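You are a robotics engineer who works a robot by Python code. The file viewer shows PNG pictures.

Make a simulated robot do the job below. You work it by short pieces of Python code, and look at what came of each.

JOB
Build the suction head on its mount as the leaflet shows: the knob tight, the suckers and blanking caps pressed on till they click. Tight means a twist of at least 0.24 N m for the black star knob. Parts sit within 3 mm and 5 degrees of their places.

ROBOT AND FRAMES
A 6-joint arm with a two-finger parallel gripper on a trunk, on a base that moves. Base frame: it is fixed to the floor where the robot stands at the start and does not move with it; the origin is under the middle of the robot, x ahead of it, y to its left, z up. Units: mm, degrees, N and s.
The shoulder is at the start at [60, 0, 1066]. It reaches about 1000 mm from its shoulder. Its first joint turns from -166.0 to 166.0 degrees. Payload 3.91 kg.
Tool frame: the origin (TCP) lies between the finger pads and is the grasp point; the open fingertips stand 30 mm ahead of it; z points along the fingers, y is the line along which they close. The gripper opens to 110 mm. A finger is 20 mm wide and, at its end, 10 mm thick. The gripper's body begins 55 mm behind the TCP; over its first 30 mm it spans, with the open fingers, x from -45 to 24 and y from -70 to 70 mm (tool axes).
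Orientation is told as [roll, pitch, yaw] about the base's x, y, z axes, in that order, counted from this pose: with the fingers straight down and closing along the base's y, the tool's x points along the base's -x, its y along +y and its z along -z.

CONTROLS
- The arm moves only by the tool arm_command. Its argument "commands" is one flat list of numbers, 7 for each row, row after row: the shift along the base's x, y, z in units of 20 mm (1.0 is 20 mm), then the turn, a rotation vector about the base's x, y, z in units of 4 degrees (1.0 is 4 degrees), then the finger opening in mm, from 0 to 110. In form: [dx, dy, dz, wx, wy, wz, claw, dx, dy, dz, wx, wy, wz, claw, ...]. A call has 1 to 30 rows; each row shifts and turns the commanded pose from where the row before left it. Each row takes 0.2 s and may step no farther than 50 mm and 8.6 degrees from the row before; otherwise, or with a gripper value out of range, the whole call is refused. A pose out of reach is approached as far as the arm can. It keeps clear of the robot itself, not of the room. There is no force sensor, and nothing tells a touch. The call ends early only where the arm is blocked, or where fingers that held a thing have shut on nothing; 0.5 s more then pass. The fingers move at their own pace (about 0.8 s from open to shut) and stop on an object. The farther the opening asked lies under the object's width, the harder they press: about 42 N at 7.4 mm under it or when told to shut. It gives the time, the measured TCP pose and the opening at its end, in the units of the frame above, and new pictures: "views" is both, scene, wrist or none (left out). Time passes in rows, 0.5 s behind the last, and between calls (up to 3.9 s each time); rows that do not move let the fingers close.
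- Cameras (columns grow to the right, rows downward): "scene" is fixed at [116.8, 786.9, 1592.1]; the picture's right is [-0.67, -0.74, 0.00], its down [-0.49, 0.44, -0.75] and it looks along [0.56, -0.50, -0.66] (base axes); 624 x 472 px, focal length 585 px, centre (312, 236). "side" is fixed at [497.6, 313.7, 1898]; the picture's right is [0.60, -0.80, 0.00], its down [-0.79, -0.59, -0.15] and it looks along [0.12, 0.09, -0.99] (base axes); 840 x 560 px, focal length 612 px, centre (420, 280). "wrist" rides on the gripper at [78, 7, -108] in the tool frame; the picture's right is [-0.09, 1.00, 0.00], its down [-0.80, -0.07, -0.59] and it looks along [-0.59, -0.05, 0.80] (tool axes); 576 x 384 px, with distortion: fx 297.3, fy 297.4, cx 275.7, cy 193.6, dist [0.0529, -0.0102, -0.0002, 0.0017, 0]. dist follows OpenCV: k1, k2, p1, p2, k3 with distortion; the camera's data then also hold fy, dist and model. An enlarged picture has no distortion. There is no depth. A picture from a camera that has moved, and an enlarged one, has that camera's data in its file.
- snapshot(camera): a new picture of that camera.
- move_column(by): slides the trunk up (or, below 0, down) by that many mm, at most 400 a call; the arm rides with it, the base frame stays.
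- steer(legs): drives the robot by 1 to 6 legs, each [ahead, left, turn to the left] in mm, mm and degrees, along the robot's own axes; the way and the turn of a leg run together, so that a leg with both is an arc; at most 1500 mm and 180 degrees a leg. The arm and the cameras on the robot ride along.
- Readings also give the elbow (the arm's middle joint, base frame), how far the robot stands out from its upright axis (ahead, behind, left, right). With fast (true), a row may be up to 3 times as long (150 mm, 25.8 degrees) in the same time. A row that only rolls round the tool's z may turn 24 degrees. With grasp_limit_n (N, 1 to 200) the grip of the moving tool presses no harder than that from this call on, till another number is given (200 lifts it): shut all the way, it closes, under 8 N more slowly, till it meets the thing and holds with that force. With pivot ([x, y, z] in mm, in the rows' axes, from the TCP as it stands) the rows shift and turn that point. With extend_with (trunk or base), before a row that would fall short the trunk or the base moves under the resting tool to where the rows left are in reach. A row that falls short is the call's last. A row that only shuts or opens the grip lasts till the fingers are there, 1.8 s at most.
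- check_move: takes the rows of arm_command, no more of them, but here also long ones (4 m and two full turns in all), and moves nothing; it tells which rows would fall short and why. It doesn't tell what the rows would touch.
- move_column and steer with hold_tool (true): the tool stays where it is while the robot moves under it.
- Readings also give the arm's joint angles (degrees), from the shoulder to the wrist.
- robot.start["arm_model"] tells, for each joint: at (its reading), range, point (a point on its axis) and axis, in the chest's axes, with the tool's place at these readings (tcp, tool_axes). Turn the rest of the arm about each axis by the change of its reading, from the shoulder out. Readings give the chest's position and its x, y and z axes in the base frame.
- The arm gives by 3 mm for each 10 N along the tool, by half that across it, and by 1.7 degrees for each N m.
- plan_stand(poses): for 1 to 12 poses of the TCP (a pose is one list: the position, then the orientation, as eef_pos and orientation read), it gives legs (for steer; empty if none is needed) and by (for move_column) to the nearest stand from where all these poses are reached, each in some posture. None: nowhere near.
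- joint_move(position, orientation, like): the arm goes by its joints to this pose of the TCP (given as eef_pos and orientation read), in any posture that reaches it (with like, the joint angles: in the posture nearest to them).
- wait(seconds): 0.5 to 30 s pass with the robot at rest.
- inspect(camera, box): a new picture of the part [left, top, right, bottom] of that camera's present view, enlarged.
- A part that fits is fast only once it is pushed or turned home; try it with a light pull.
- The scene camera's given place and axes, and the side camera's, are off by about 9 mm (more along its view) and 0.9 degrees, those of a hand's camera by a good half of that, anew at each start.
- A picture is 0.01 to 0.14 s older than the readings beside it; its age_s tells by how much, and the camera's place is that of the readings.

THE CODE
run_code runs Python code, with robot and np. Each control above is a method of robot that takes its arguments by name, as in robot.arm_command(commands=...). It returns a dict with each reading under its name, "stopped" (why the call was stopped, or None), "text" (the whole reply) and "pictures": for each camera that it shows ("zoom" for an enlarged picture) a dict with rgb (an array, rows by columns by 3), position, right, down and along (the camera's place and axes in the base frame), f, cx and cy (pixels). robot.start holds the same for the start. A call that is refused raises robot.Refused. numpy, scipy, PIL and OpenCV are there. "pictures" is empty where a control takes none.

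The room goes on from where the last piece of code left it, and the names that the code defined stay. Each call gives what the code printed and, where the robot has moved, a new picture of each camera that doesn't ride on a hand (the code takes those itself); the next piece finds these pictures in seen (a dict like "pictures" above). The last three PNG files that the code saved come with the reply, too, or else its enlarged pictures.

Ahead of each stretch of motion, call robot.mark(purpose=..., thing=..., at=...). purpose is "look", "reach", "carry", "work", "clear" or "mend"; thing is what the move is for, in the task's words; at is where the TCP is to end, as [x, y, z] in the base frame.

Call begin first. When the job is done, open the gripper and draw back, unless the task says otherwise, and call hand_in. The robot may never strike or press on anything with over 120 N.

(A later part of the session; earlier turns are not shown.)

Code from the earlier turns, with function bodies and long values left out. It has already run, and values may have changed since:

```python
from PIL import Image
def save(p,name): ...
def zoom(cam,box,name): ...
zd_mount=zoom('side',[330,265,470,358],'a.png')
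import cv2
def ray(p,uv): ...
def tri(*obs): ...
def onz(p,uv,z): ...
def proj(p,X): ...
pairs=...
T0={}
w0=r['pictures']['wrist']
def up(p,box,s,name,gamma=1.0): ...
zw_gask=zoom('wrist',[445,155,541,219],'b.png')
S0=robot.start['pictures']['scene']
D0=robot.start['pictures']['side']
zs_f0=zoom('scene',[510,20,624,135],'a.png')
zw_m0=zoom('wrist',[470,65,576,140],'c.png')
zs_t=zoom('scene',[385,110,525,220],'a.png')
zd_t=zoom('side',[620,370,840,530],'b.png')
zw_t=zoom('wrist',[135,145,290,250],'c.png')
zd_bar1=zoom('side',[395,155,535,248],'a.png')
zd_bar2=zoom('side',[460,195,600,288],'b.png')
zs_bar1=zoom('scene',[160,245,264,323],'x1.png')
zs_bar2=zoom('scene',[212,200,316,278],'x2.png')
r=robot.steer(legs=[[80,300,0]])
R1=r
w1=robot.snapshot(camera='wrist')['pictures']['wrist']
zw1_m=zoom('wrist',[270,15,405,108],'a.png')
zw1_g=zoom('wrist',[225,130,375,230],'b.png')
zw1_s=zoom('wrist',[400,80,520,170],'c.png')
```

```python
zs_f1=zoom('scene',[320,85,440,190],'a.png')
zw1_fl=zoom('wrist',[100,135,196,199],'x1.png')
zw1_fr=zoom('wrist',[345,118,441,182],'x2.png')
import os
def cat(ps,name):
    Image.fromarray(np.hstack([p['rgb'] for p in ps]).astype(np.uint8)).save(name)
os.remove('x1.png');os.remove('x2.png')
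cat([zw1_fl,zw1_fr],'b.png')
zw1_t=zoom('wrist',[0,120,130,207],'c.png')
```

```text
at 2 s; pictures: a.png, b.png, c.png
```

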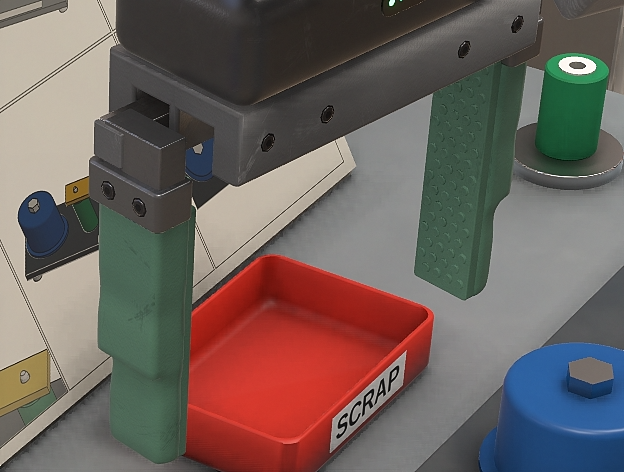

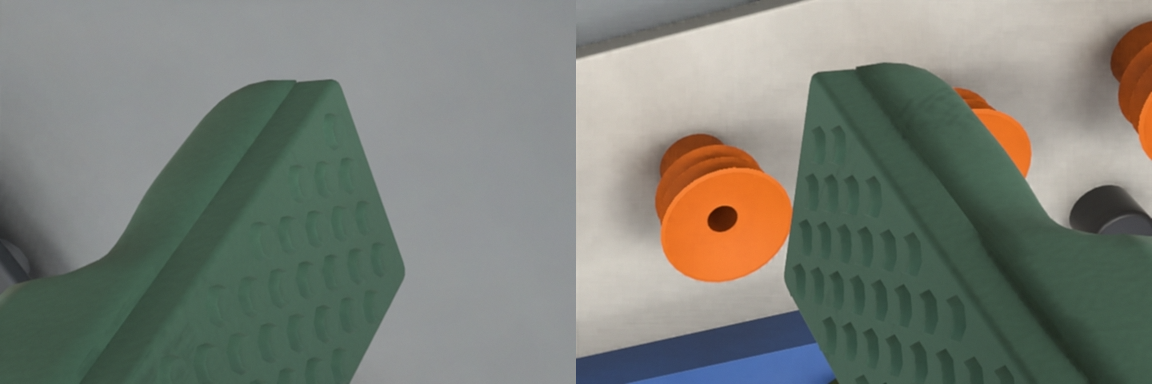

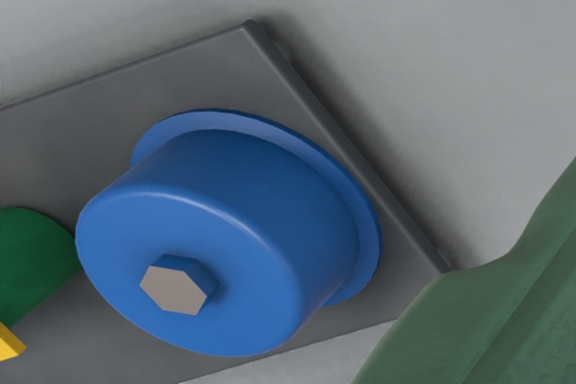

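```python
from scipy.spatial.transform import Rotation as Rot
from scipy.optimize import least_squares
R0=np.diag([-1.,1,-1])
def Rrpy(o): return Rot.from_euler('xyz',o,degrees=True).as_matrix()@R0
def rpy(R): return Rot.from_matrix(R@R0).as_euler('xyz',degrees=True)
def camR(p):
    M=np.array([p['right'],p['down'],p['along']],float).T;U,_,Vt=np.linalg.svd(M);return U@Vt
def rv(v): return Rot.from_rotvec(np.radians(v)).as_matrix()
print(Rrpy(robot.start['orientation']).T@camR(w0)); print(np.round(Rrpy(R1['orientation']).T@camR(w1),4).tolist())
Rtc0=Rot.from_matrix([Rrpy(robot.start['orientation']).T@camR(w0),Rrpy(R1['orientation']).T@camR(w1)]).mean().as_matrix()
ttc0=np.array([78.,7,-108])
def norm_uv(p,uv):
    if p.get('dist') is not None:
        K=np.array([[p['f'],0,p['cx']],[0,p.get('fy',p['f']),p['cy']],[0,0,1]])
        return cv2.undistortPoints(np.array([[uv]],float),K,np.array(p['dist'],float)).ravel()
    return np.array([(uv[0]-p['cx'])/p['f'],(uv[1]-p['cy'])/p['f']])
print([k for k in zw1_m])
def darkblob(p,uv,rad,thr=0.6):
    g=np.asarray(p['rgb']).astype(float).mean(2);u,v=int(uv[0]),int(uv[1])
    sub=g[v-rad:v+rad+1,u-rad:u+rad+1];bg=np.median(np.r_[sub[0],sub[-1],sub[:,0],sub[:,-1]])
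    m=(sub<bg*thr).astype(np.uint8);pts=cv2.convexHull(np.argwhere(m)[:,::-1].astype(np.int32));M=cv2.moments(pts)
    return (u-rad+M['m10']/M['m00']+.5,v-rad+M['m01']/M['m00']+.5)
scw=[darkblob(w1,(u/1.5,v/1.5),17) for u,v in [(57,440),(203,429),(563,408),(725,401)]];print(scw)
OBS=[] # (point, cam, stop, xy, sigma_norm)
def ob(name,cam,p,uv,stop=None,s=1.0): OBS.append((name,cam,stop,norm_uv(p,uv),s/p['f']))
for k,((p,a),(q,b)) in pairs.items():
    if k in('nip1','nip4','nip5','bar_h1','bar_c1','bar_c2','bar_c2b'):continue
    s=2.0 if k[:3] in('rib','bas','pad','bol') else 1.0
    ob(k,'scene',p,a,s=s);ob(k,'side',q,b,s=s)
for k,a,b in [('nip1',(153,284),(166,157)),('nip2',(260,204),(293,218)),('nip3',(362,126),(422,281)),('bar_h2',(419.5,118),(489,327.5)),('bar_h1',(486,67),(579,370.5)),('bar_c1',(51,324),(138,75)),('bar_c2',(160,397),(69,209)),('bar_c2b',(168,441),(70,227))]:
    ob(k,'scene',zs_bar1,a);ob(k,'side',zd_bar1,b)
for k,a,b in [('nip4',(284,218),(357,197)),('nip5',(372,152),(488,259)),('nip6',(455,89),(620,323)),('bar_c3',(549,117),(641,432)),('bar_c4',(445,65),(706,295))]:
    ob(k,'scene',zs_bar2,a);ob(k,'side',zd_bar2,b)
for k,a,b in [('t_hex',(256,246.5),(297,184)),('t_knob',(428.5,76),(650.5,372.5)),('t_y1',(314,171),(456,242)),('t_y2',(392,196),(427,329)),('t_y3',(522,54),(790,489)),('t_y4',(450,34),(819,402)),('t_b1',(360,102),(764,294)),('t_b2',(527,156),(697,492))]:
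    ob(k,'scene',zs_t,a);ob(k,'side',zd_t,b)
ob('bolt2','side',zd_mount,(643,378),s=2)
for k,a in [('t_hex',(393,244)),('t_knob',(64,332.5)),('t_y1',(256,291)),('t_y2',(218,229))]: ob(k,'wrist',zw_t,a,0)
for k,a in [('dowel_top',(437,298)),('pad_c',(350,224)),('pad_d',(330,345))]: ob(k,'wrist',zw_m0,a,0,s=2)
for k,a in [('g_b',(404,101)),('g_a',(400,188)),('g_h1',(231.5,203))]: ob(k,'wrist',zw_gask,a,0)
for k,a,s in [('stud_top',(329,280),1),('dowel_top',(226,290),1),('pad_a',(447,263),1.5),('pad_b',(433,140),1.5),('pad_c',(163,229),1.5),('pad_d',(191,342),1.5),('bolt1',(499,142),2),('bolt2',(81,278),2),('base_a',(471,270),2),('base_b',(444,28),2),('base_c',(86,152),2)]: ob(k,'wrist',zw1_m,a,1,s)
for k,a in [('g_a',(439,118)),('g_b',(404,53)),('g_c',(216,137)),('g_d',(261,195)),('g_h1',(328,129)),('g_h2',(271,154)),('bar_h1',(348,268.5)),('bar_h2',(406.5,256.5)),('bar_c3',(34,296)),('bar_c4',(64,364)),('nip6',(86,340)),('nip5',(166,323)),('nip4',(247,306)),('nip3',(458,263)),('nip2',(547,245))]: ob(k,'wrist',zw1_g,a,1)
for k,a in [('s1',(446,192.5)),('s2',(261,236.5)),('cap1',(431,288))]: ob(k,'wrist',zw1_s,a,1,1.5)
ob('s4','wrist',zw1_fr,(727-576,225),1,1.5);ob('t_hex','wrist',zw1_t,(173,290),1)
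# tool points
TP={'T_lp':([10,-55.1,30],[.7,.3,.5]),'T_lm':([-10,-55.1,30],[.7,.3,.5]),'T_rp':([10,55.1,30],[.7,.3,.5]),'T_rm':([-10,55.1,30],[.7,.3,.5]),
 'T_s1':([24,-55,-62],[10]*3),'T_s2':([24,-30,-62],[10]*3),'T_s3':([24,30,-62],[10]*3),'T_s4':([24,55,-62],[10]*3)}
ob('T_lp','wrist',zw1_fl,(338,79),1,3);ob('T_lm','wrist',zw1_fl,(407,272),1,3);ob('T_rp','wrist',zw1_fr,(236,72),1,3);ob('T_rm','wrist',zw1_fr,(207,279),1,3)
ob('T_lm','scene',zs_f1,(414,275),1,2);ob('T_lp','scene',zs_f1,(465,301),1,2);ob('T_lm','scene',zs_f0,(440,307),0,2);ob('T_lp','scene',zs_f0,(490,326),0,2)
for i,(a,b,c) in enumerate(zip(scw,[(517,24),(464,49),(327,114),(268,142)],[(601,87),(569,103),(489,148),(454,166)])):
    ob(f'T_s{i+1}','wrist',w1,a,1,1.5);ob(f'T_s{i+1}','scene',zs_f1,b,1);ob(f'T_s{i+1}','scene',zs_f0,c,0)
STOPS={}
def addstop(i,r,w):
    Ra=Rrpy(r['orientation']);Rb=camR(w)@Rtc0.T;R=Rot.from_matrix([Ra,Rb]).mean().as_matrix()
    tb=np.array(w['position'])-R@ttc0
    STOPS[i]=((np.array(r['eef_pos'])+tb)/2,R);print('stop',i,r['eef_pos'],tb,r['orientation'],rpy(Rb))
addstop(0,robot.start,w0);addstop(1,R1,w1)
LEVEL=[['s1','s2','s3','s4'],['cap1','cap2'],['nip%d'%i for i in range(1,7)],['bar_c1','bar_c2','bar_c3','bar_c4','bar_h1','bar_h2'],['pad_a','pad_b','pad_c','pad_d'],['t_y1','t_y2','t_y3','t_y4']]
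PTS={}
def BA(verbose=True):
    global CAL,PTS,POSE
    names=sorted({o[0] for o in OBS});stops=sorted(STOPS)
    ni={n:i for i,n in enumerate(names)};si={s:i for i,s in enumerate(stops)}
    P0=np.array([PTS[n] if n in PTS else TP[n][0] if n in TP else T0.get(n,[700,300,880]) for n in names],float)
    x0=np.r_[np.zeros(21+6*len(stops)),P0.ravel()]
    RS,RD=camR(S0),camR(D0)
    def unpack(x):
        C={'scene':(S0['position']+x[0:3],rv(x[3:6])@RS,1+x[18]),'side':(D0['position']+x[6:9],rv(x[9:12])@RD,1+x[19]),'wrist':(ttc0+x[12:15],rv(x[15:18])@Rtc0,1+x[20])}
        Q={s:(STOPS[s][0]+x[21+6*i:24+6*i],rv(x[24+6*i:27+6*i])@STOPS[s][1]) for s,i in si.items()}
        return C,Q,x[21+6*len(stops):].reshape(-1,3)
    def res(x):
        C,Q,P=unpack(x);out=[]
        for n,c,s,xy,sg in OBS:
            X=P[ni[n]];tool=n.startswith('T_')
            if c=='wrist' and not tool: X=Q[s][1].T@(X-Q[s][0])
            if c!='wrist' and tool: X=Q[s][1]@X+Q[s][0]
            v=C[c][1].T@(X-C[c][0]);out.append((v[:2]/v[2]*C[c][2]-xy)/sg)
        out+=[x[0:3]/8,x[3:6]/.7,x[6:9]/8,x[9:12]/.7,x[12:15]/4,x[15:18]/.4,x[18:21]/0.003]
        for i in range(len(stops)): out+=[x[21+6*i:24+6*i]/.8,x[24+6*i:27+6*i]/.1]
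        for n in TP:
            if n in ni: out.append((P[ni[n]]-TP[n][0])/TP[n][1])
        s=[P[ni[f'T_s{i}']] for i in(1,2,3,4)]
        out.append(np.array([s[0][1]+s[3][1],s[1][1]+s[2][1]]+[s[i][k]-s[0][k] for i in(1,2,3) for k in(0,2)])/.1)
        f=[P[ni[n]] for n in('T_lp','T_lm','T_rp','T_rm')]
        out.append(np.array([f[0][0]+f[1][0],f[2][0]+f[3][0],f[0][0]-f[2][0],f[0][2]-f[2][2],f[1][2]-f[3][2],f[0][1]+f[2][1],f[1][1]+f[3][1]])/.2)
        for g in LEVEL:
            z=np.array([P[ni[n]][2] for n in g]);out.append((z-z.mean())/.1)
        return np.concatenate(out)
    sol=least_squares(res,x0,loss='soft_l1',f_scale=2,x_scale='jac')
    CAL,POSE,P=unpack(sol.x);PTS={n:P[ni[n]] for n in names}
    e=res(sol.x)[:2*len(OBS)].reshape(-1,2)
    print('rms',np.sqrt((e**2).mean()),'cal',sol.x[:18],sol.x[18:21]*1000)
    for s,i in si.items(): print(' stop',s,sol.x[21+6*i:27+6*i])
    for o,ee in zip(OBS,e):
        if np.linalg.norm(ee)>2.5: print('  big',o[:3],ee)
    if verbose:
        for n in names: print(n,PTS[n])
BA()
```

```text
[[-0.09 -0.8  -0.59]
 [ 1.   -0.07 -0.05]
 [-0.   -0.59  0.8 ]]
[[-0.0877, -0.8009, -0.5924], [0.9961, -0.0702, -0.0526], [0.0005, -0.5947, 0.8039]]
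['position', 'right', 'down', 'along', 'f', 'cx', 'cy', 'age_s', 'rgb']
[(38.144160583941606, 293.41362530413625), (135.56763285024155, 286.57246376811594), (375.70168067226894, 273.12128851540615), (483.12668827660724, 268.8333333333333)]
stop 0 [439.5, 21.6, 1212.5] [ 438.3    21.32 1212.9 ] [0.0, 0.0, 0.0] [ 0.02 -0.   -0.  ]
stop 1 [516.8, 321.6, 1211.7] [ 517.61  321.38 1214.06] [0.0, 0.1, 0.0] [-0.02  0.1   0.  ]
rms 0.3767195666718947 cal [-4.01 -3.32 -4.05 -0.08 -0.81  0.71 -0.44 -1.19 -9.87  0.09  0.23 -0.18 -4.39  1.84  4.91 -0.17  0.31 -0.19] [-0.23  0.88 -0.16]
 stop 0 [-0.22  0.21 -0.09  0.02  0.03  0.04]
 stop 1 [ 0.27 -0.16  0.22  0.01 -0.01 -0.03]
T_lm [ -9.68 -55.22  30.04]
T_lp [  9.66 -55.2   29.91]
T_rm [-9.65 55.22 30.04]
T_rp [ 9.67 55.21 29.91]
T_s1 [ 22.91 -45.64 -63.36]
T_s2 [ 22.91 -25.09 -63.37]
T_s3 [ 22.91  25.09 -63.35]
T_s4 [ 22.89  45.63 -63.37]
bar_c1 [771.31 525.49 887.04]
bar_c2 [728.23 517.64 887.04]
bar_c2b [728.39 517.91 869.31]
bar_c3 [780.48 224.71 887.05]
bar_c4 [823.36 232.26 887.06]
bar_h1 [775.98 374.94 887.05]
bar_h2 [771.08 402.39 887.06]
base_a [581.59 473.04 867.6 ]
base_b [505.79 455.52 867.71]
base_c [531.79 341.29 867.81]
bolt1 [540.66 477.15 868.61]
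bolt2 [572.59 337.6  867.76]
cap1 [697.51 655.15 884.51]
cap2 [707.69 572.22 884.52]
dowel_top [562.82 380.38 927.39]
g_a [703.64 416.93 877.43]
g_b [665.36 398.47 887.7 ]
g_c [702.81 317.87 882.06]
g_d [741.24 336.24 871.78]
g_h1 [703.44 367.53 879.78]
g_h2 [715.08 342.18 878.19]
knob [749.22 576.01 889.62]
nip1 [753.32 502.02 900.15]
nip2 [760.17 463.11 900.15]
nip3 [767.08 423.77 900.15]
nip4 [784.53 326.15 900.14]
nip5 [791.53 287.06 900.14]
nip6 [798.48 247.88 900.14]
pad_a [565.36 451.69 910.55]
pad_b [529.22 443.51 910.56]
pad_c [547.57 362.85 910.56]
pad_d [583.64 371.2  910.56]
rib1a [743.25 300.57 876.8 ]
rib1b [687.1  282.36 875.86]
rib2b [696.32 233.76 876.54]
s1 [649.2  633.13 904.15]
s2 [660.53 574.55 904.14]
s3 [671.78 515.82 904.14]
s4 [682.93 457.24 904.14]
stud_top [556.61 407.34 946.76]
t_b1 [ 771.39 -267.01  882.48]
t_b2 [ 679.51 -287.93  881.95]
t_hex [676.51 -51.67 932.71]
t_knob [ 695.85 -203.34  955.82]
t_y1 [ 696.21 -118.54  936.33]
t_y2 [ 657.96 -127.74  936.34]
t_y3 [ 694.4  -286.37  936.34]
t_y4 [ 732.29 -277.7   936.33]
at 2 s; pictures: none, as the robot has not moved
```

```python
CMD={'p':POSE[1][0].copy(),'R':Rrpy([0,0,0]),'g':110.}
LOG=[]
def plan(wps,v=42,w=7.5,blend=40,ramp=1.5,gfrac=(0,.7),g=None,rfrac=None):
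    # wps: list of (pos,R or None)
    P=[CMD['p']];Rs=[CMD['R']]
    for p,R in wps: P.append(np.array(p,float));Rs.append(Rs[-1] if R is None else R)
    def at(u):
        i=min(int(u),len(P)-2);t=u-i
        return P[i]+(P[i+1]-P[i])*t, Rot.from_rotvec(Rot.from_matrix(Rs[i+1]@Rs[i].T).as_rotvec()*t).as_matrix()@Rs[i]
    L=[max(np.linalg.norm(P[i+1]-P[i]),1e-6) for i in range(len(P)-1)]
    bl=blend if np.ndim(blend) else [blend]*len(P)
    def sm(u):
        p,R=at(u)
        for i in range(1,len(P)-1):
            a=min(bl[i-1]/L[i-1],.5);b=min(bl[i-1]/L[i],.5)
            if i-a<u<i+b:
                t=(u-i+a)/(a+b);p=(1-t)**2*at(i-a)[0]+2*t*(1-t)*P[i]+t*t*at(i+b)[0]
        return p,R
    U=np.linspace(0,len(P)-1,120*(len(P)-1)+1);S=[sm(u) for u in U]
    c=np.r_[0,np.cumsum([max(np.linalg.norm(b[0]-a[0])/v,np.degrees(Rot.from_matrix(b[1]@a[1].T).magnitude())/w,1e-9) for a,b in zip(S,S[1:])])]
    N=max(1,int(np.ceil(c[-1]+min(ramp,c[-1]))));rp=min(ramp,N/2)
    tt=np.linspace(0,N,N*50+1);vel=np.minimum(1,np.minimum(tt,N-tt)/rp) if rp>0 else np.ones_like(tt);cs=np.r_[0,np.cumsum((vel[1:]+vel[:-1])/2)];cs=cs/cs[-1]*c[-1]
    rows=[];pp,RR=CMD['p'],CMD['R'];g0=CMD['g'];g=g0 if g is None else g
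    for k in range(1,N+1):
        p,R=sm(np.interp(cs[k*50],c,U))
        gg=g if k/N>gfrac[0] else g0
        rows.append(np.r_[(p-pp)/20,np.degrees(Rot.from_matrix(R@RR.T).as_rotvec())/4,gg]);pp,RR=p,R
    return np.array(rows)
def advance(rows):
    for r_ in rows:
        CMD['p']=CMD['p']+r_[:3]*20;CMD['R']=rv(r_[3:6]*4)@CMD['R'];CMD['g']=float(r_[6])
def run(rows,**kw):
    global LAST
    rows=np.round(np.array(rows,float).reshape(-1,7),5)
    r=robot.arm_command(commands=rows.ravel().tolist(),**kw);advance(rows);LAST=r
    LOG.append((CMD['p'].copy(),CMD['R'].copy(),{k:v for k,v in r.items() if k!='pictures'}))
    print(len(rows),'rows t',r['time_s'],'cmd',CMD['p'],rpy(CMD['R']),'read',r['eef_pos'],r['orientation'],'w',r['width'],'J',r['joint angles'],'trunk',r['trunk travel left (down, up)'],'stopped',r['stopped'])
    if r['stopped']: print(r['text'])
    return r
def hold(g,n=1): return np.array([[0,0,0,0,0,0,g]]*n,float)
def unit(v): return np.array(v,float)/np.linalg.norm(v)
ga,gb,gc,gd=[PTS['g_'+k] for k in 'abcd']
gcen=(ga+gb+gc+gd)/4;gy=unit(ga+gb-gc-gd);gx=unit(gb+gc-ga-gd);gx=unit(gx-gy*(gx@gy));gz=np.cross(gx,gy)
Rg=np.array([gx,gy,gz]).T;print(gcen,rpy(Rg),np.linalg.norm(ga-gd),np.linalg.norm(gb-gc),np.linalg.norm(ga-gb),np.linalg.norm(gc-gd))
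pg=gcen+gx*6-gz*(30-5.3)
for x in(-10,10):
    for y in(-60.5,-50.5,60.5): print(x,y,pg+Rg@[x,y,30])
rows=plan([(pg-gz*130,Rg),(pg-gz*45,Rg)],g=101,blend=60);print(rows)
print(robot.check_move(commands=rows.ravel().tolist())['text'])
```

```text
[703.26 367.38 879.74] [ 3.74 13.56 25.83] 89.19087217832684 89.0541491034534 43.723892849467646 43.82318955669167
-10 -60.5 [730.97 314.1  869.83]
-10 -50.5 [726.76 323.15 870.46]
-10 60.5 [680.02 423.58 877.5 ]
10 -60.5 [713.47 305.63 874.52]
10 -50.5 [709.26 314.68 875.15]
10 60.5 [662.52 415.11 882.18]
[[  0.48   0.11  -0.4    0.01   0.16   0.28 101.  ]
 [  1.33   0.31  -1.11   0.02   0.43   0.77 101.  ]
 [  1.45   0.33  -1.21   0.02   0.47   0.84 101.  ]
 [  1.45   0.33  -1.21   0.02   0.47   0.84 101.  ]
 [  1.45   0.33  -1.21   0.02   0.47   0.84 101.  ]
 [  1.45   0.33  -1.21   0.02   0.47   0.84 101.  ]
 [  1.43   0.33  -1.23   0.02   0.58   1.04 101.  ]
 [  1.08   0.26  -1.43   0.02   0.48   0.85 101.  ]
 [  0.29   0.08  -1.86   0.     0.     0.   101.  ]
 [ -0.41  -0.07  -1.71   0.     0.     0.   101.  ]
 [ -0.15  -0.03  -0.62   0.     0.     0.   101.  ]]
every row is in reach
at 2 s; pictures: scene, side
```

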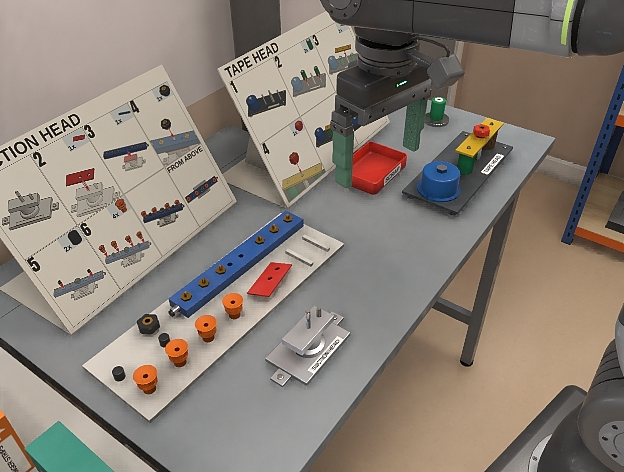

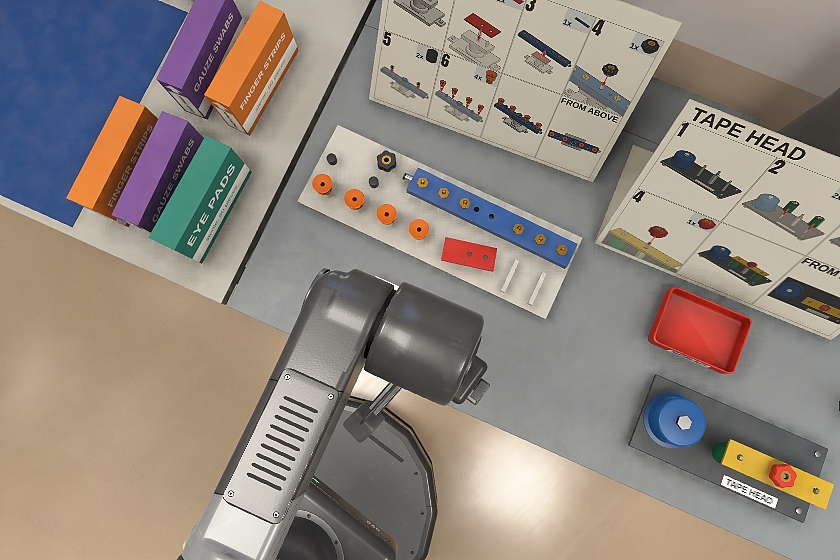

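```python
pg=gcen+gx*7-gz*(30-5.3)
robot.mark(purpose='reach',thing='red gasket',at=pg.round(1).tolist())
R2=run(plan([(pg-gz*120,Rg),(pg-gz*35,Rg)],g=101,blend=70))
def snap(c='wrist'): return robot.snapshot(camera=c)['pictures'][c]
def Z(cam,box): return robot.inspect(camera=cam,box=[float(b) for b in box])['pictures']['zoom']
SZ={'scene':(624,472),'side':(840,560),'wrist':(576,384)}
def campose(cam,pose=None):
    t,R,fs=CAL[cam]
    if cam=='wrist':
        p,Q=pose if pose is not None else (CMD['p'],CMD['R']);t,R=Q@t+p,Q@R
    return t,R,fs
def cal(cam,p,pose=None):
    t,R,fs=campose(cam,pose);q=dict(p);q.update(position=t,right=R[:,0],down=R[:,1],along=R[:,2],f=p['f']*fs)
    if 'fy' in p:q['fy']=p['fy']*fs
    return q
def Zat(cam,X,k=6,pose=None):
    u,v=proj(cal(cam,{'scene':S0,'side':D0,'wrist':w0}[cam],pose),X);W,H=SZ[cam];w,h=W/k/2,H/k/2
    u=np.clip(u,w,W-w);v=np.clip(v,h,H-h)
    return Z(cam,[round(u-w),round(v-h),round(u+w),round(v+h)])
w2=snap();up(w2,(0,0,576,384),1.5,'a.png')
zw2=Zat('wrist',gcen+[15,5,0],2.6);up(zw2,(0,0,576,384),2,'b.png')
zs2=Zat('scene',CMD['p']+[0,0,15],4.5);up(zs2,(0,0,624,472),2,'c.png')
```

```text
11 rows t 5.8 cmd [711.41 367.   939.3 ] [ 3.74 13.56 25.83] read [711.9, 367.0, 939.0] [3.6, 13.8, 25.6] w 100.9 J [-12.9, 55.4, 0.0, 62.3, 0.5, 76.4, -12.6] trunk [-481.0, 59.0] stopped None
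at 6 s; pictures: scene, side, a.png, b.png, c.png
```

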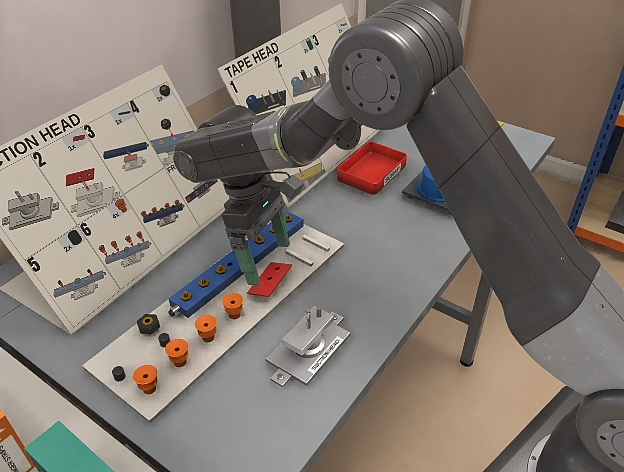

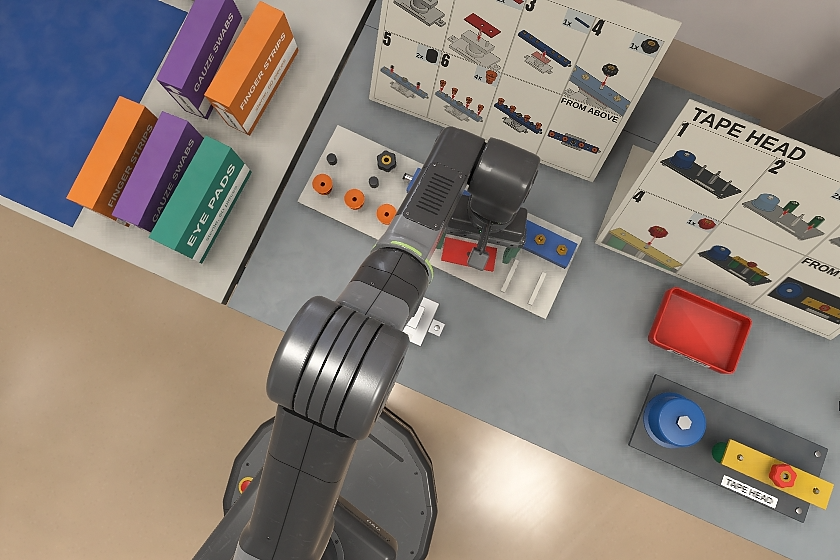

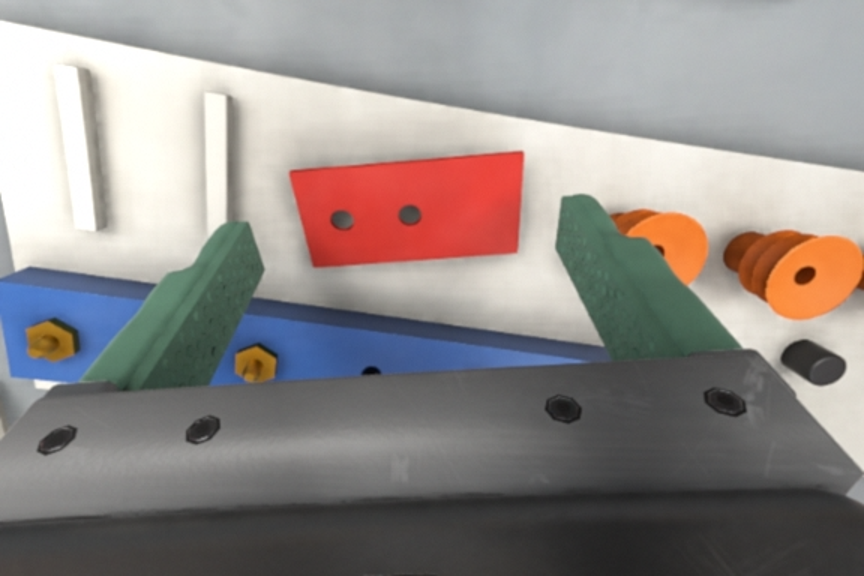

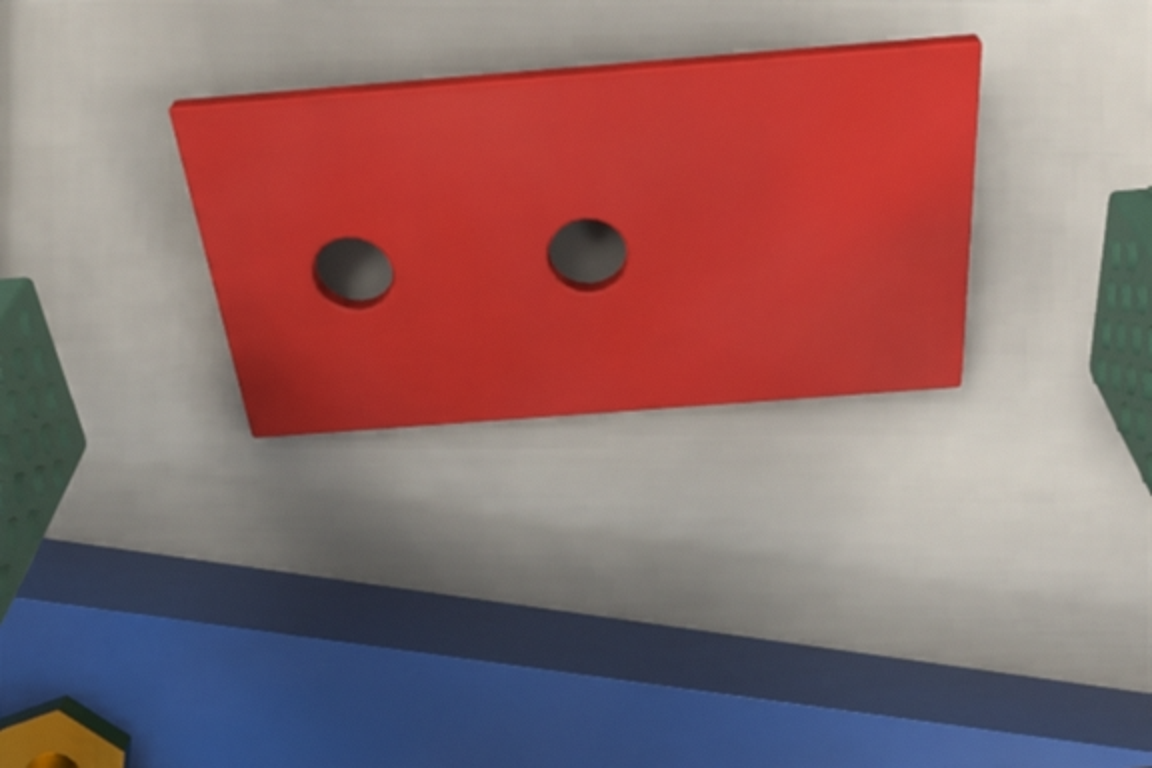

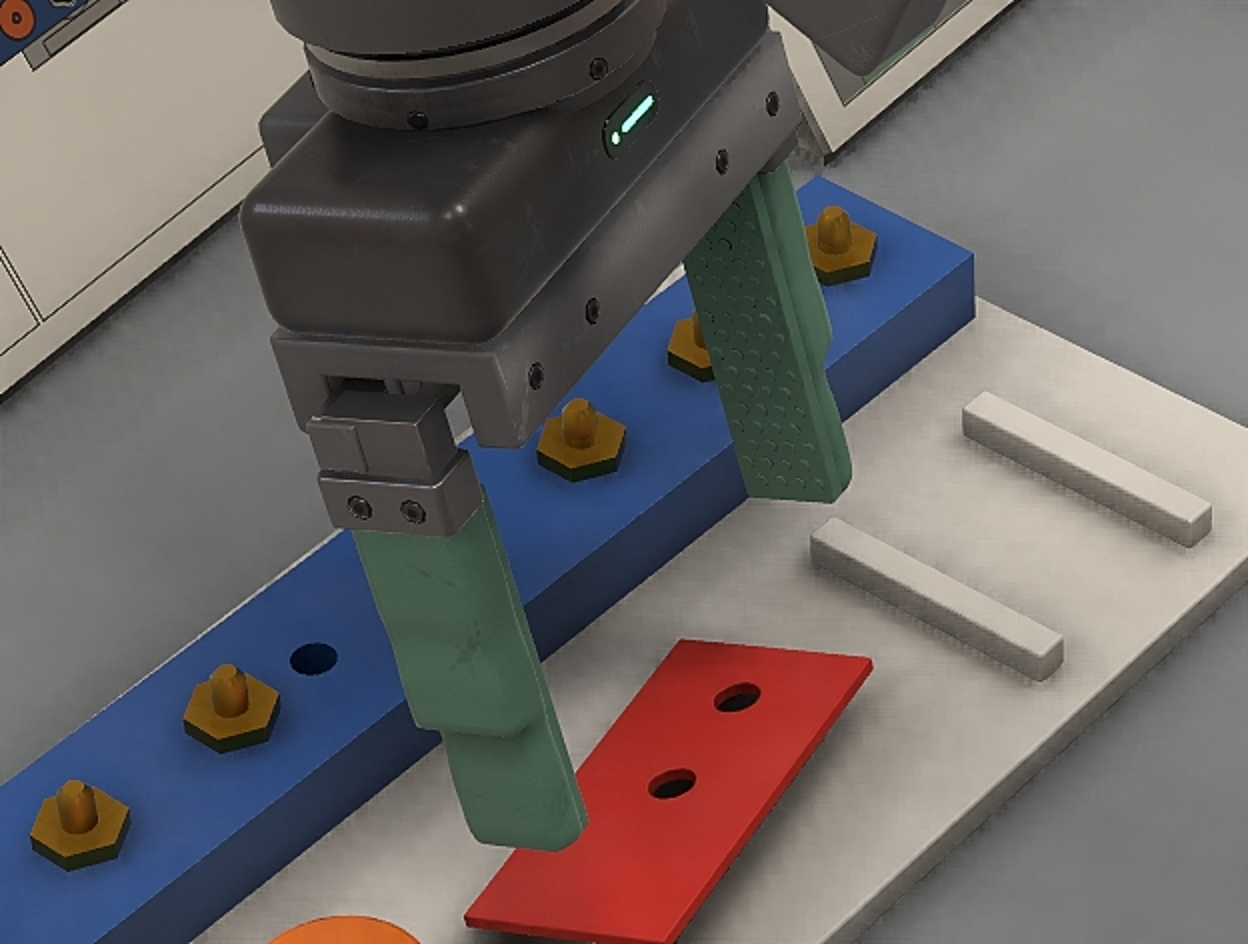

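```python
addstop(2,R2,w2)
for k,a in [('g_a',(961,386)),('g_b',(982,43)),('g_c',(170,109)),('g_d',(253,437)),('g_h1',(587.5,255.5)),('g_h2',(354,273))]: ob(k,'wrist',zw2,np.array(a)/2,2,.8)
for k,a in [('s3',(815,278)),('cap2',(827,370)),('nip5',(34,351)),('nip4',(249,377))]: ob(k,'wrist',w2,np.array(a)/1.5,2,1.2)
for i,a in enumerate([(772,103),(722.5,161),(592.5,311),(536,376)]): ob(f'T_s{i+1}','scene',zs2,np.array(a)/2,2,.7)
BA(False)
print(POSE[2][0],rpy(POSE[2][1]),CMD['p'])
for k in ['g_a','g_b','g_c','g_d','g_h1','g_h2']: print(k,PTS[k],POSE[2][1].T@(PTS[k]-POSE[2][0]))
print(PTS['stud_top'],PTS['bar_h1'])
```

```text
stop 2 [711.9, 367.0, 939.0] [712.73 366.58 940.95] [3.6, 13.8, 25.6] [ 3.56 13.67 25.77]
rms 3.214243957532205 cal [-4.35 -1.31 -2.93 -0.07 -0.77  0.7   0.21 -0.89 -8.27  0.1   0.25 -0.2  -4.33  1.93  4.66 -0.14  0.34 -0.18] [-0.39  0.71  0.31]
 stop 0 [-0.27 -0.04 -0.22  0.02  0.03  0.01]
 stop 1 [ 0.66  0.33  0.01  0.03 -0.01 -0.04]
 stop 2 [-0.31 -0.26  0.32 -0.02 -0.01  0.05]
  big ('nip5', 'wrist', 2) [58.23  8.2 ]
[712.   366.53 940.29] [ 3.56 13.74 25.73] [711.41 367.   939.3 ]
g_a [704.83 417.6  875.59] [-30.63  45.36  62.06]
g_b [666.65 399.23 885.76] [12.95 45.38 62.25]
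g_c [704.12 318.27 880.1 ] [ 12.95 -44.01  62.52]
g_d [742.46 336.59 869.92] [-30.74 -44.14  62.31]
g_h1 [704.56 367.97 877.98] [-8.89  0.68 62.13]
g_h2 [716.13 342.66 876.5 ] [ -8.7  -27.19  61.98]
[557.25 408.05 945.35] [777.38 375.46 885.26]
at 6 s; pictures: none, as the robot has not moved
```

```python
OBS[:]=[(('nip6',)+o[1:] if o[:3]==('nip5','wrist',2) else o) for o in OBS]
BA(False)
gt=POSE[2][1].T@(PTS['g_h1']-POSE[2][0]);print(gt,POSE[2][0]-CMD['p'])
d=POSE[2][1]@(gt-[-7,0,24.9]);print(d)
rows=np.vstack([plan([(CMD['p']+d,None)],v=18),hold(0)])
R3=run(rows,grasp_limit_n=16)
w3=snap();zw3=Zat('wrist',CMD['p']+CMD['R']@[-7,0,25],2.1);up(zw3,(0,0,576,384),2,'b.png')
zs3=Zat('scene',CMD['p']+[0,0,0],4.5);up(zs3,(0,0,624,472),2,'c.png')
```

```text
rms 0.40251810685066297 cal [-4.21 -1.4  -2.97 -0.07 -0.76  0.7   0.2  -0.78 -8.22  0.09  0.25 -0.2  -4.33  1.96  4.65 -0.13  0.35 -0.16] [-0.66  0.69  0.32]
 stop 0 [-0.27 -0.03 -0.19  0.02  0.04  0.02]
 stop 1 [ 0.68  0.33 -0.01  0.04 -0.01 -0.03]
 stop 2 [-0.32 -0.27  0.3  -0.03 -0.02  0.03]
[-8.95  0.67 62.24] [ 0.58 -0.48  0.98]
[ -7.55  -0.33 -36.62]
5 rows t 8.0 cmd [703.86 366.67 902.67] [ 3.74 13.56 25.83] read [704.3, 367.2, 902.6] [3.8, 13.6, 25.7] w 89.2 J [-13.0, 57.5, 0.0, 64.8, 0.6, 71.6, -12.6] trunk [-481.0, 59.0] stopped None
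at 8 s; pictures: scene, side, b.png, c.png
```

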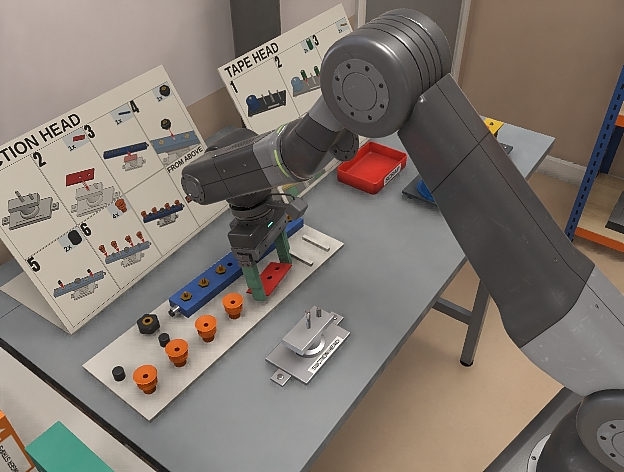

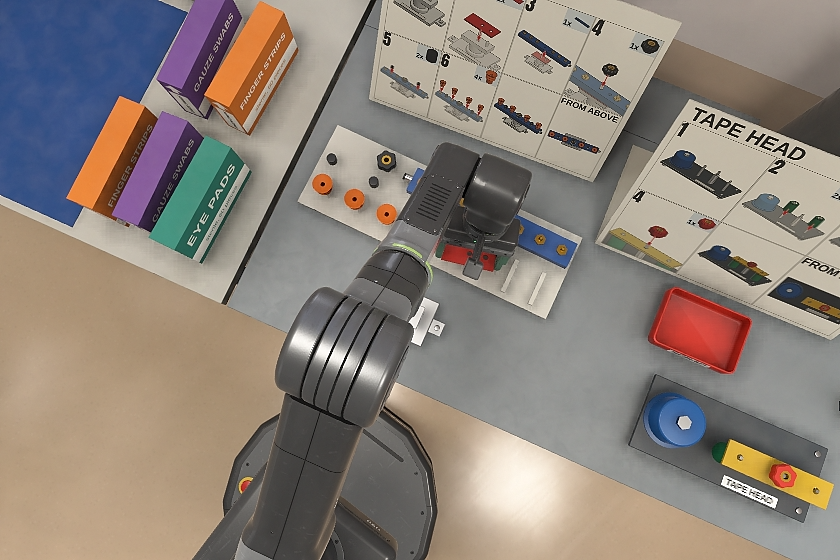

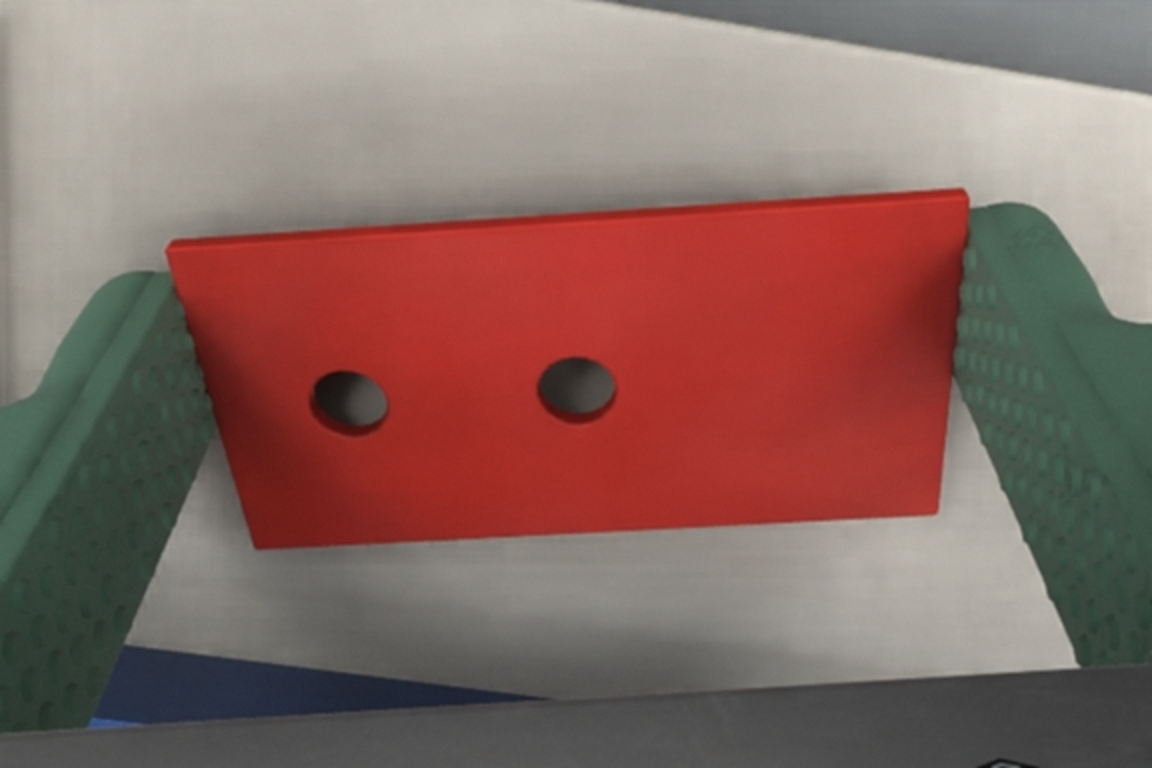

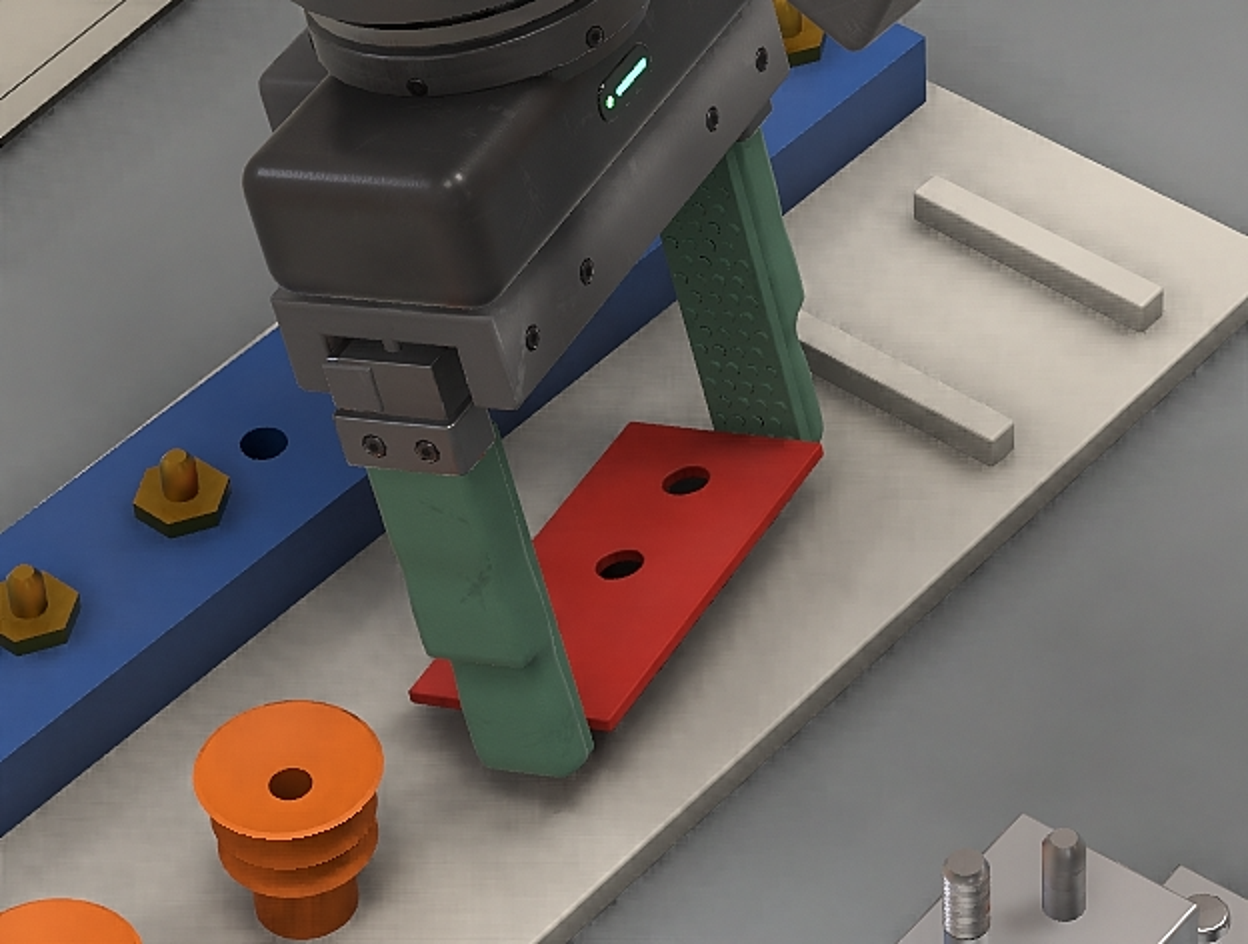

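```python
I3=np.eye(3);TOOL=(np.zeros(3),I3)
def fitpose(obs,t0,R0_,prior=None):
    # obs: (calibrated picture, model point, uv)
    def res(x):
        R=rv(x[3:])@R0_;o=[proj(p,t0+x[:3]+R@np.array(X,float))-np.array(uv) for p,X,uv in obs]
        if prior is not None:o.append(x/np.array(prior))
        return np.concatenate(o)
    s=least_squares(res,np.zeros(6));print(' fit res',np.round(s.fun[:2*len(obs)],1))
    return t0+s.x[:3],rv(s.x[3:])@R0_
GM={'a':[-21.85,44.7,0],'b':[21.85,44.7,0],'c':[21.85,-44.7,0],'d':[-21.85,-44.7,0],'h1':[0,0,0],'h2':[0,-27.87,0]}
q=cal('wrist',zw3,TOOL)
tg,Rgt=fitpose([(q,GM[k],np.array(a)/2) for k,a in [('a',(938,513)),('b',(970,197)),('c',(165,250)),('d',(255,549)),('h1',(577,391)),('h2',(349.5,404))]],np.array([-7,0,25.]),I3)
print(tg,np.degrees(Rot.from_matrix(Rgt).as_rotvec()))
stud=PTS['stud_top'];ax=unit(PTS['pad_a']+PTS['pad_b']-PTS['pad_c']-PTS['pad_d']);ax2=unit((stud-PTS['dowel_top'])*[1,1,0])
myaw=np.degrees(np.arctan2(-ax[0],ax[1]));print(stud,PTS['dowel_top'],myaw,np.degrees(np.arctan2(-ax2[0],ax2[1])),np.mean([PTS['pad_'+k] for k in 'abcd'],0))
Rm=Rrpy([0,0,12.8])@Rgt.T
pa=stud+[0,0,3+7]-Rm@tg
print(pa,rpy(Rm))
robot.mark(purpose='carry',thing='red gasket',at=(pa-[0,0,43]).round(1).tolist())
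p0=CMD['p']
R4=run(plan([(p0+[0,0,30],None),(p0+[-15,3,110],Rot.from_matrix([Rm,CMD['R']]).mean().as_matrix()),(pa+[0,0,32],Rm),(pa,Rm)],v=32,blend=[15,45,25]))
w4=snap();up(w4,(0,0,576,384),1.5,'a.png')
zw4=Zat('wrist',stud-[0,0,15],1.8);up(zw4,(0,0,576,384),2,'b.png')
zs4=Zat('scene',stud,5);up(zs4,(0,0,624,472),2,'c.png')
```

```text
fit res [-0.4  0.2  0.2 -0.1 -0.2 -0.1  0.4  0.1  0.1 -0.2 -0.1  0. ]
[-7.71 -0.06 24.43] [-0.74 -0.29  0.49]
[557.25 408.06 945.27] [563.48 381.   925.8 ] 12.79135972036176 12.953240685242065 [557.09 408.03 908.92]
[549.79 406.67 979.74] [-0.74  0.29 13.29]
10 rows t 10.4 cmd [549.79 406.67 979.74] [-0.74  0.29 13.29] read [549.9, 409.0, 979.5] [-0.6, 0.7, 13.7] w 89.1 J [-23.6, 31.4, 0.0, 99.7, -0.6, 49.6, 10.4] trunk [-481.0, 59.0] stopped None
at 10 s; pictures: scene, side, a.png, b.png, c.png
```

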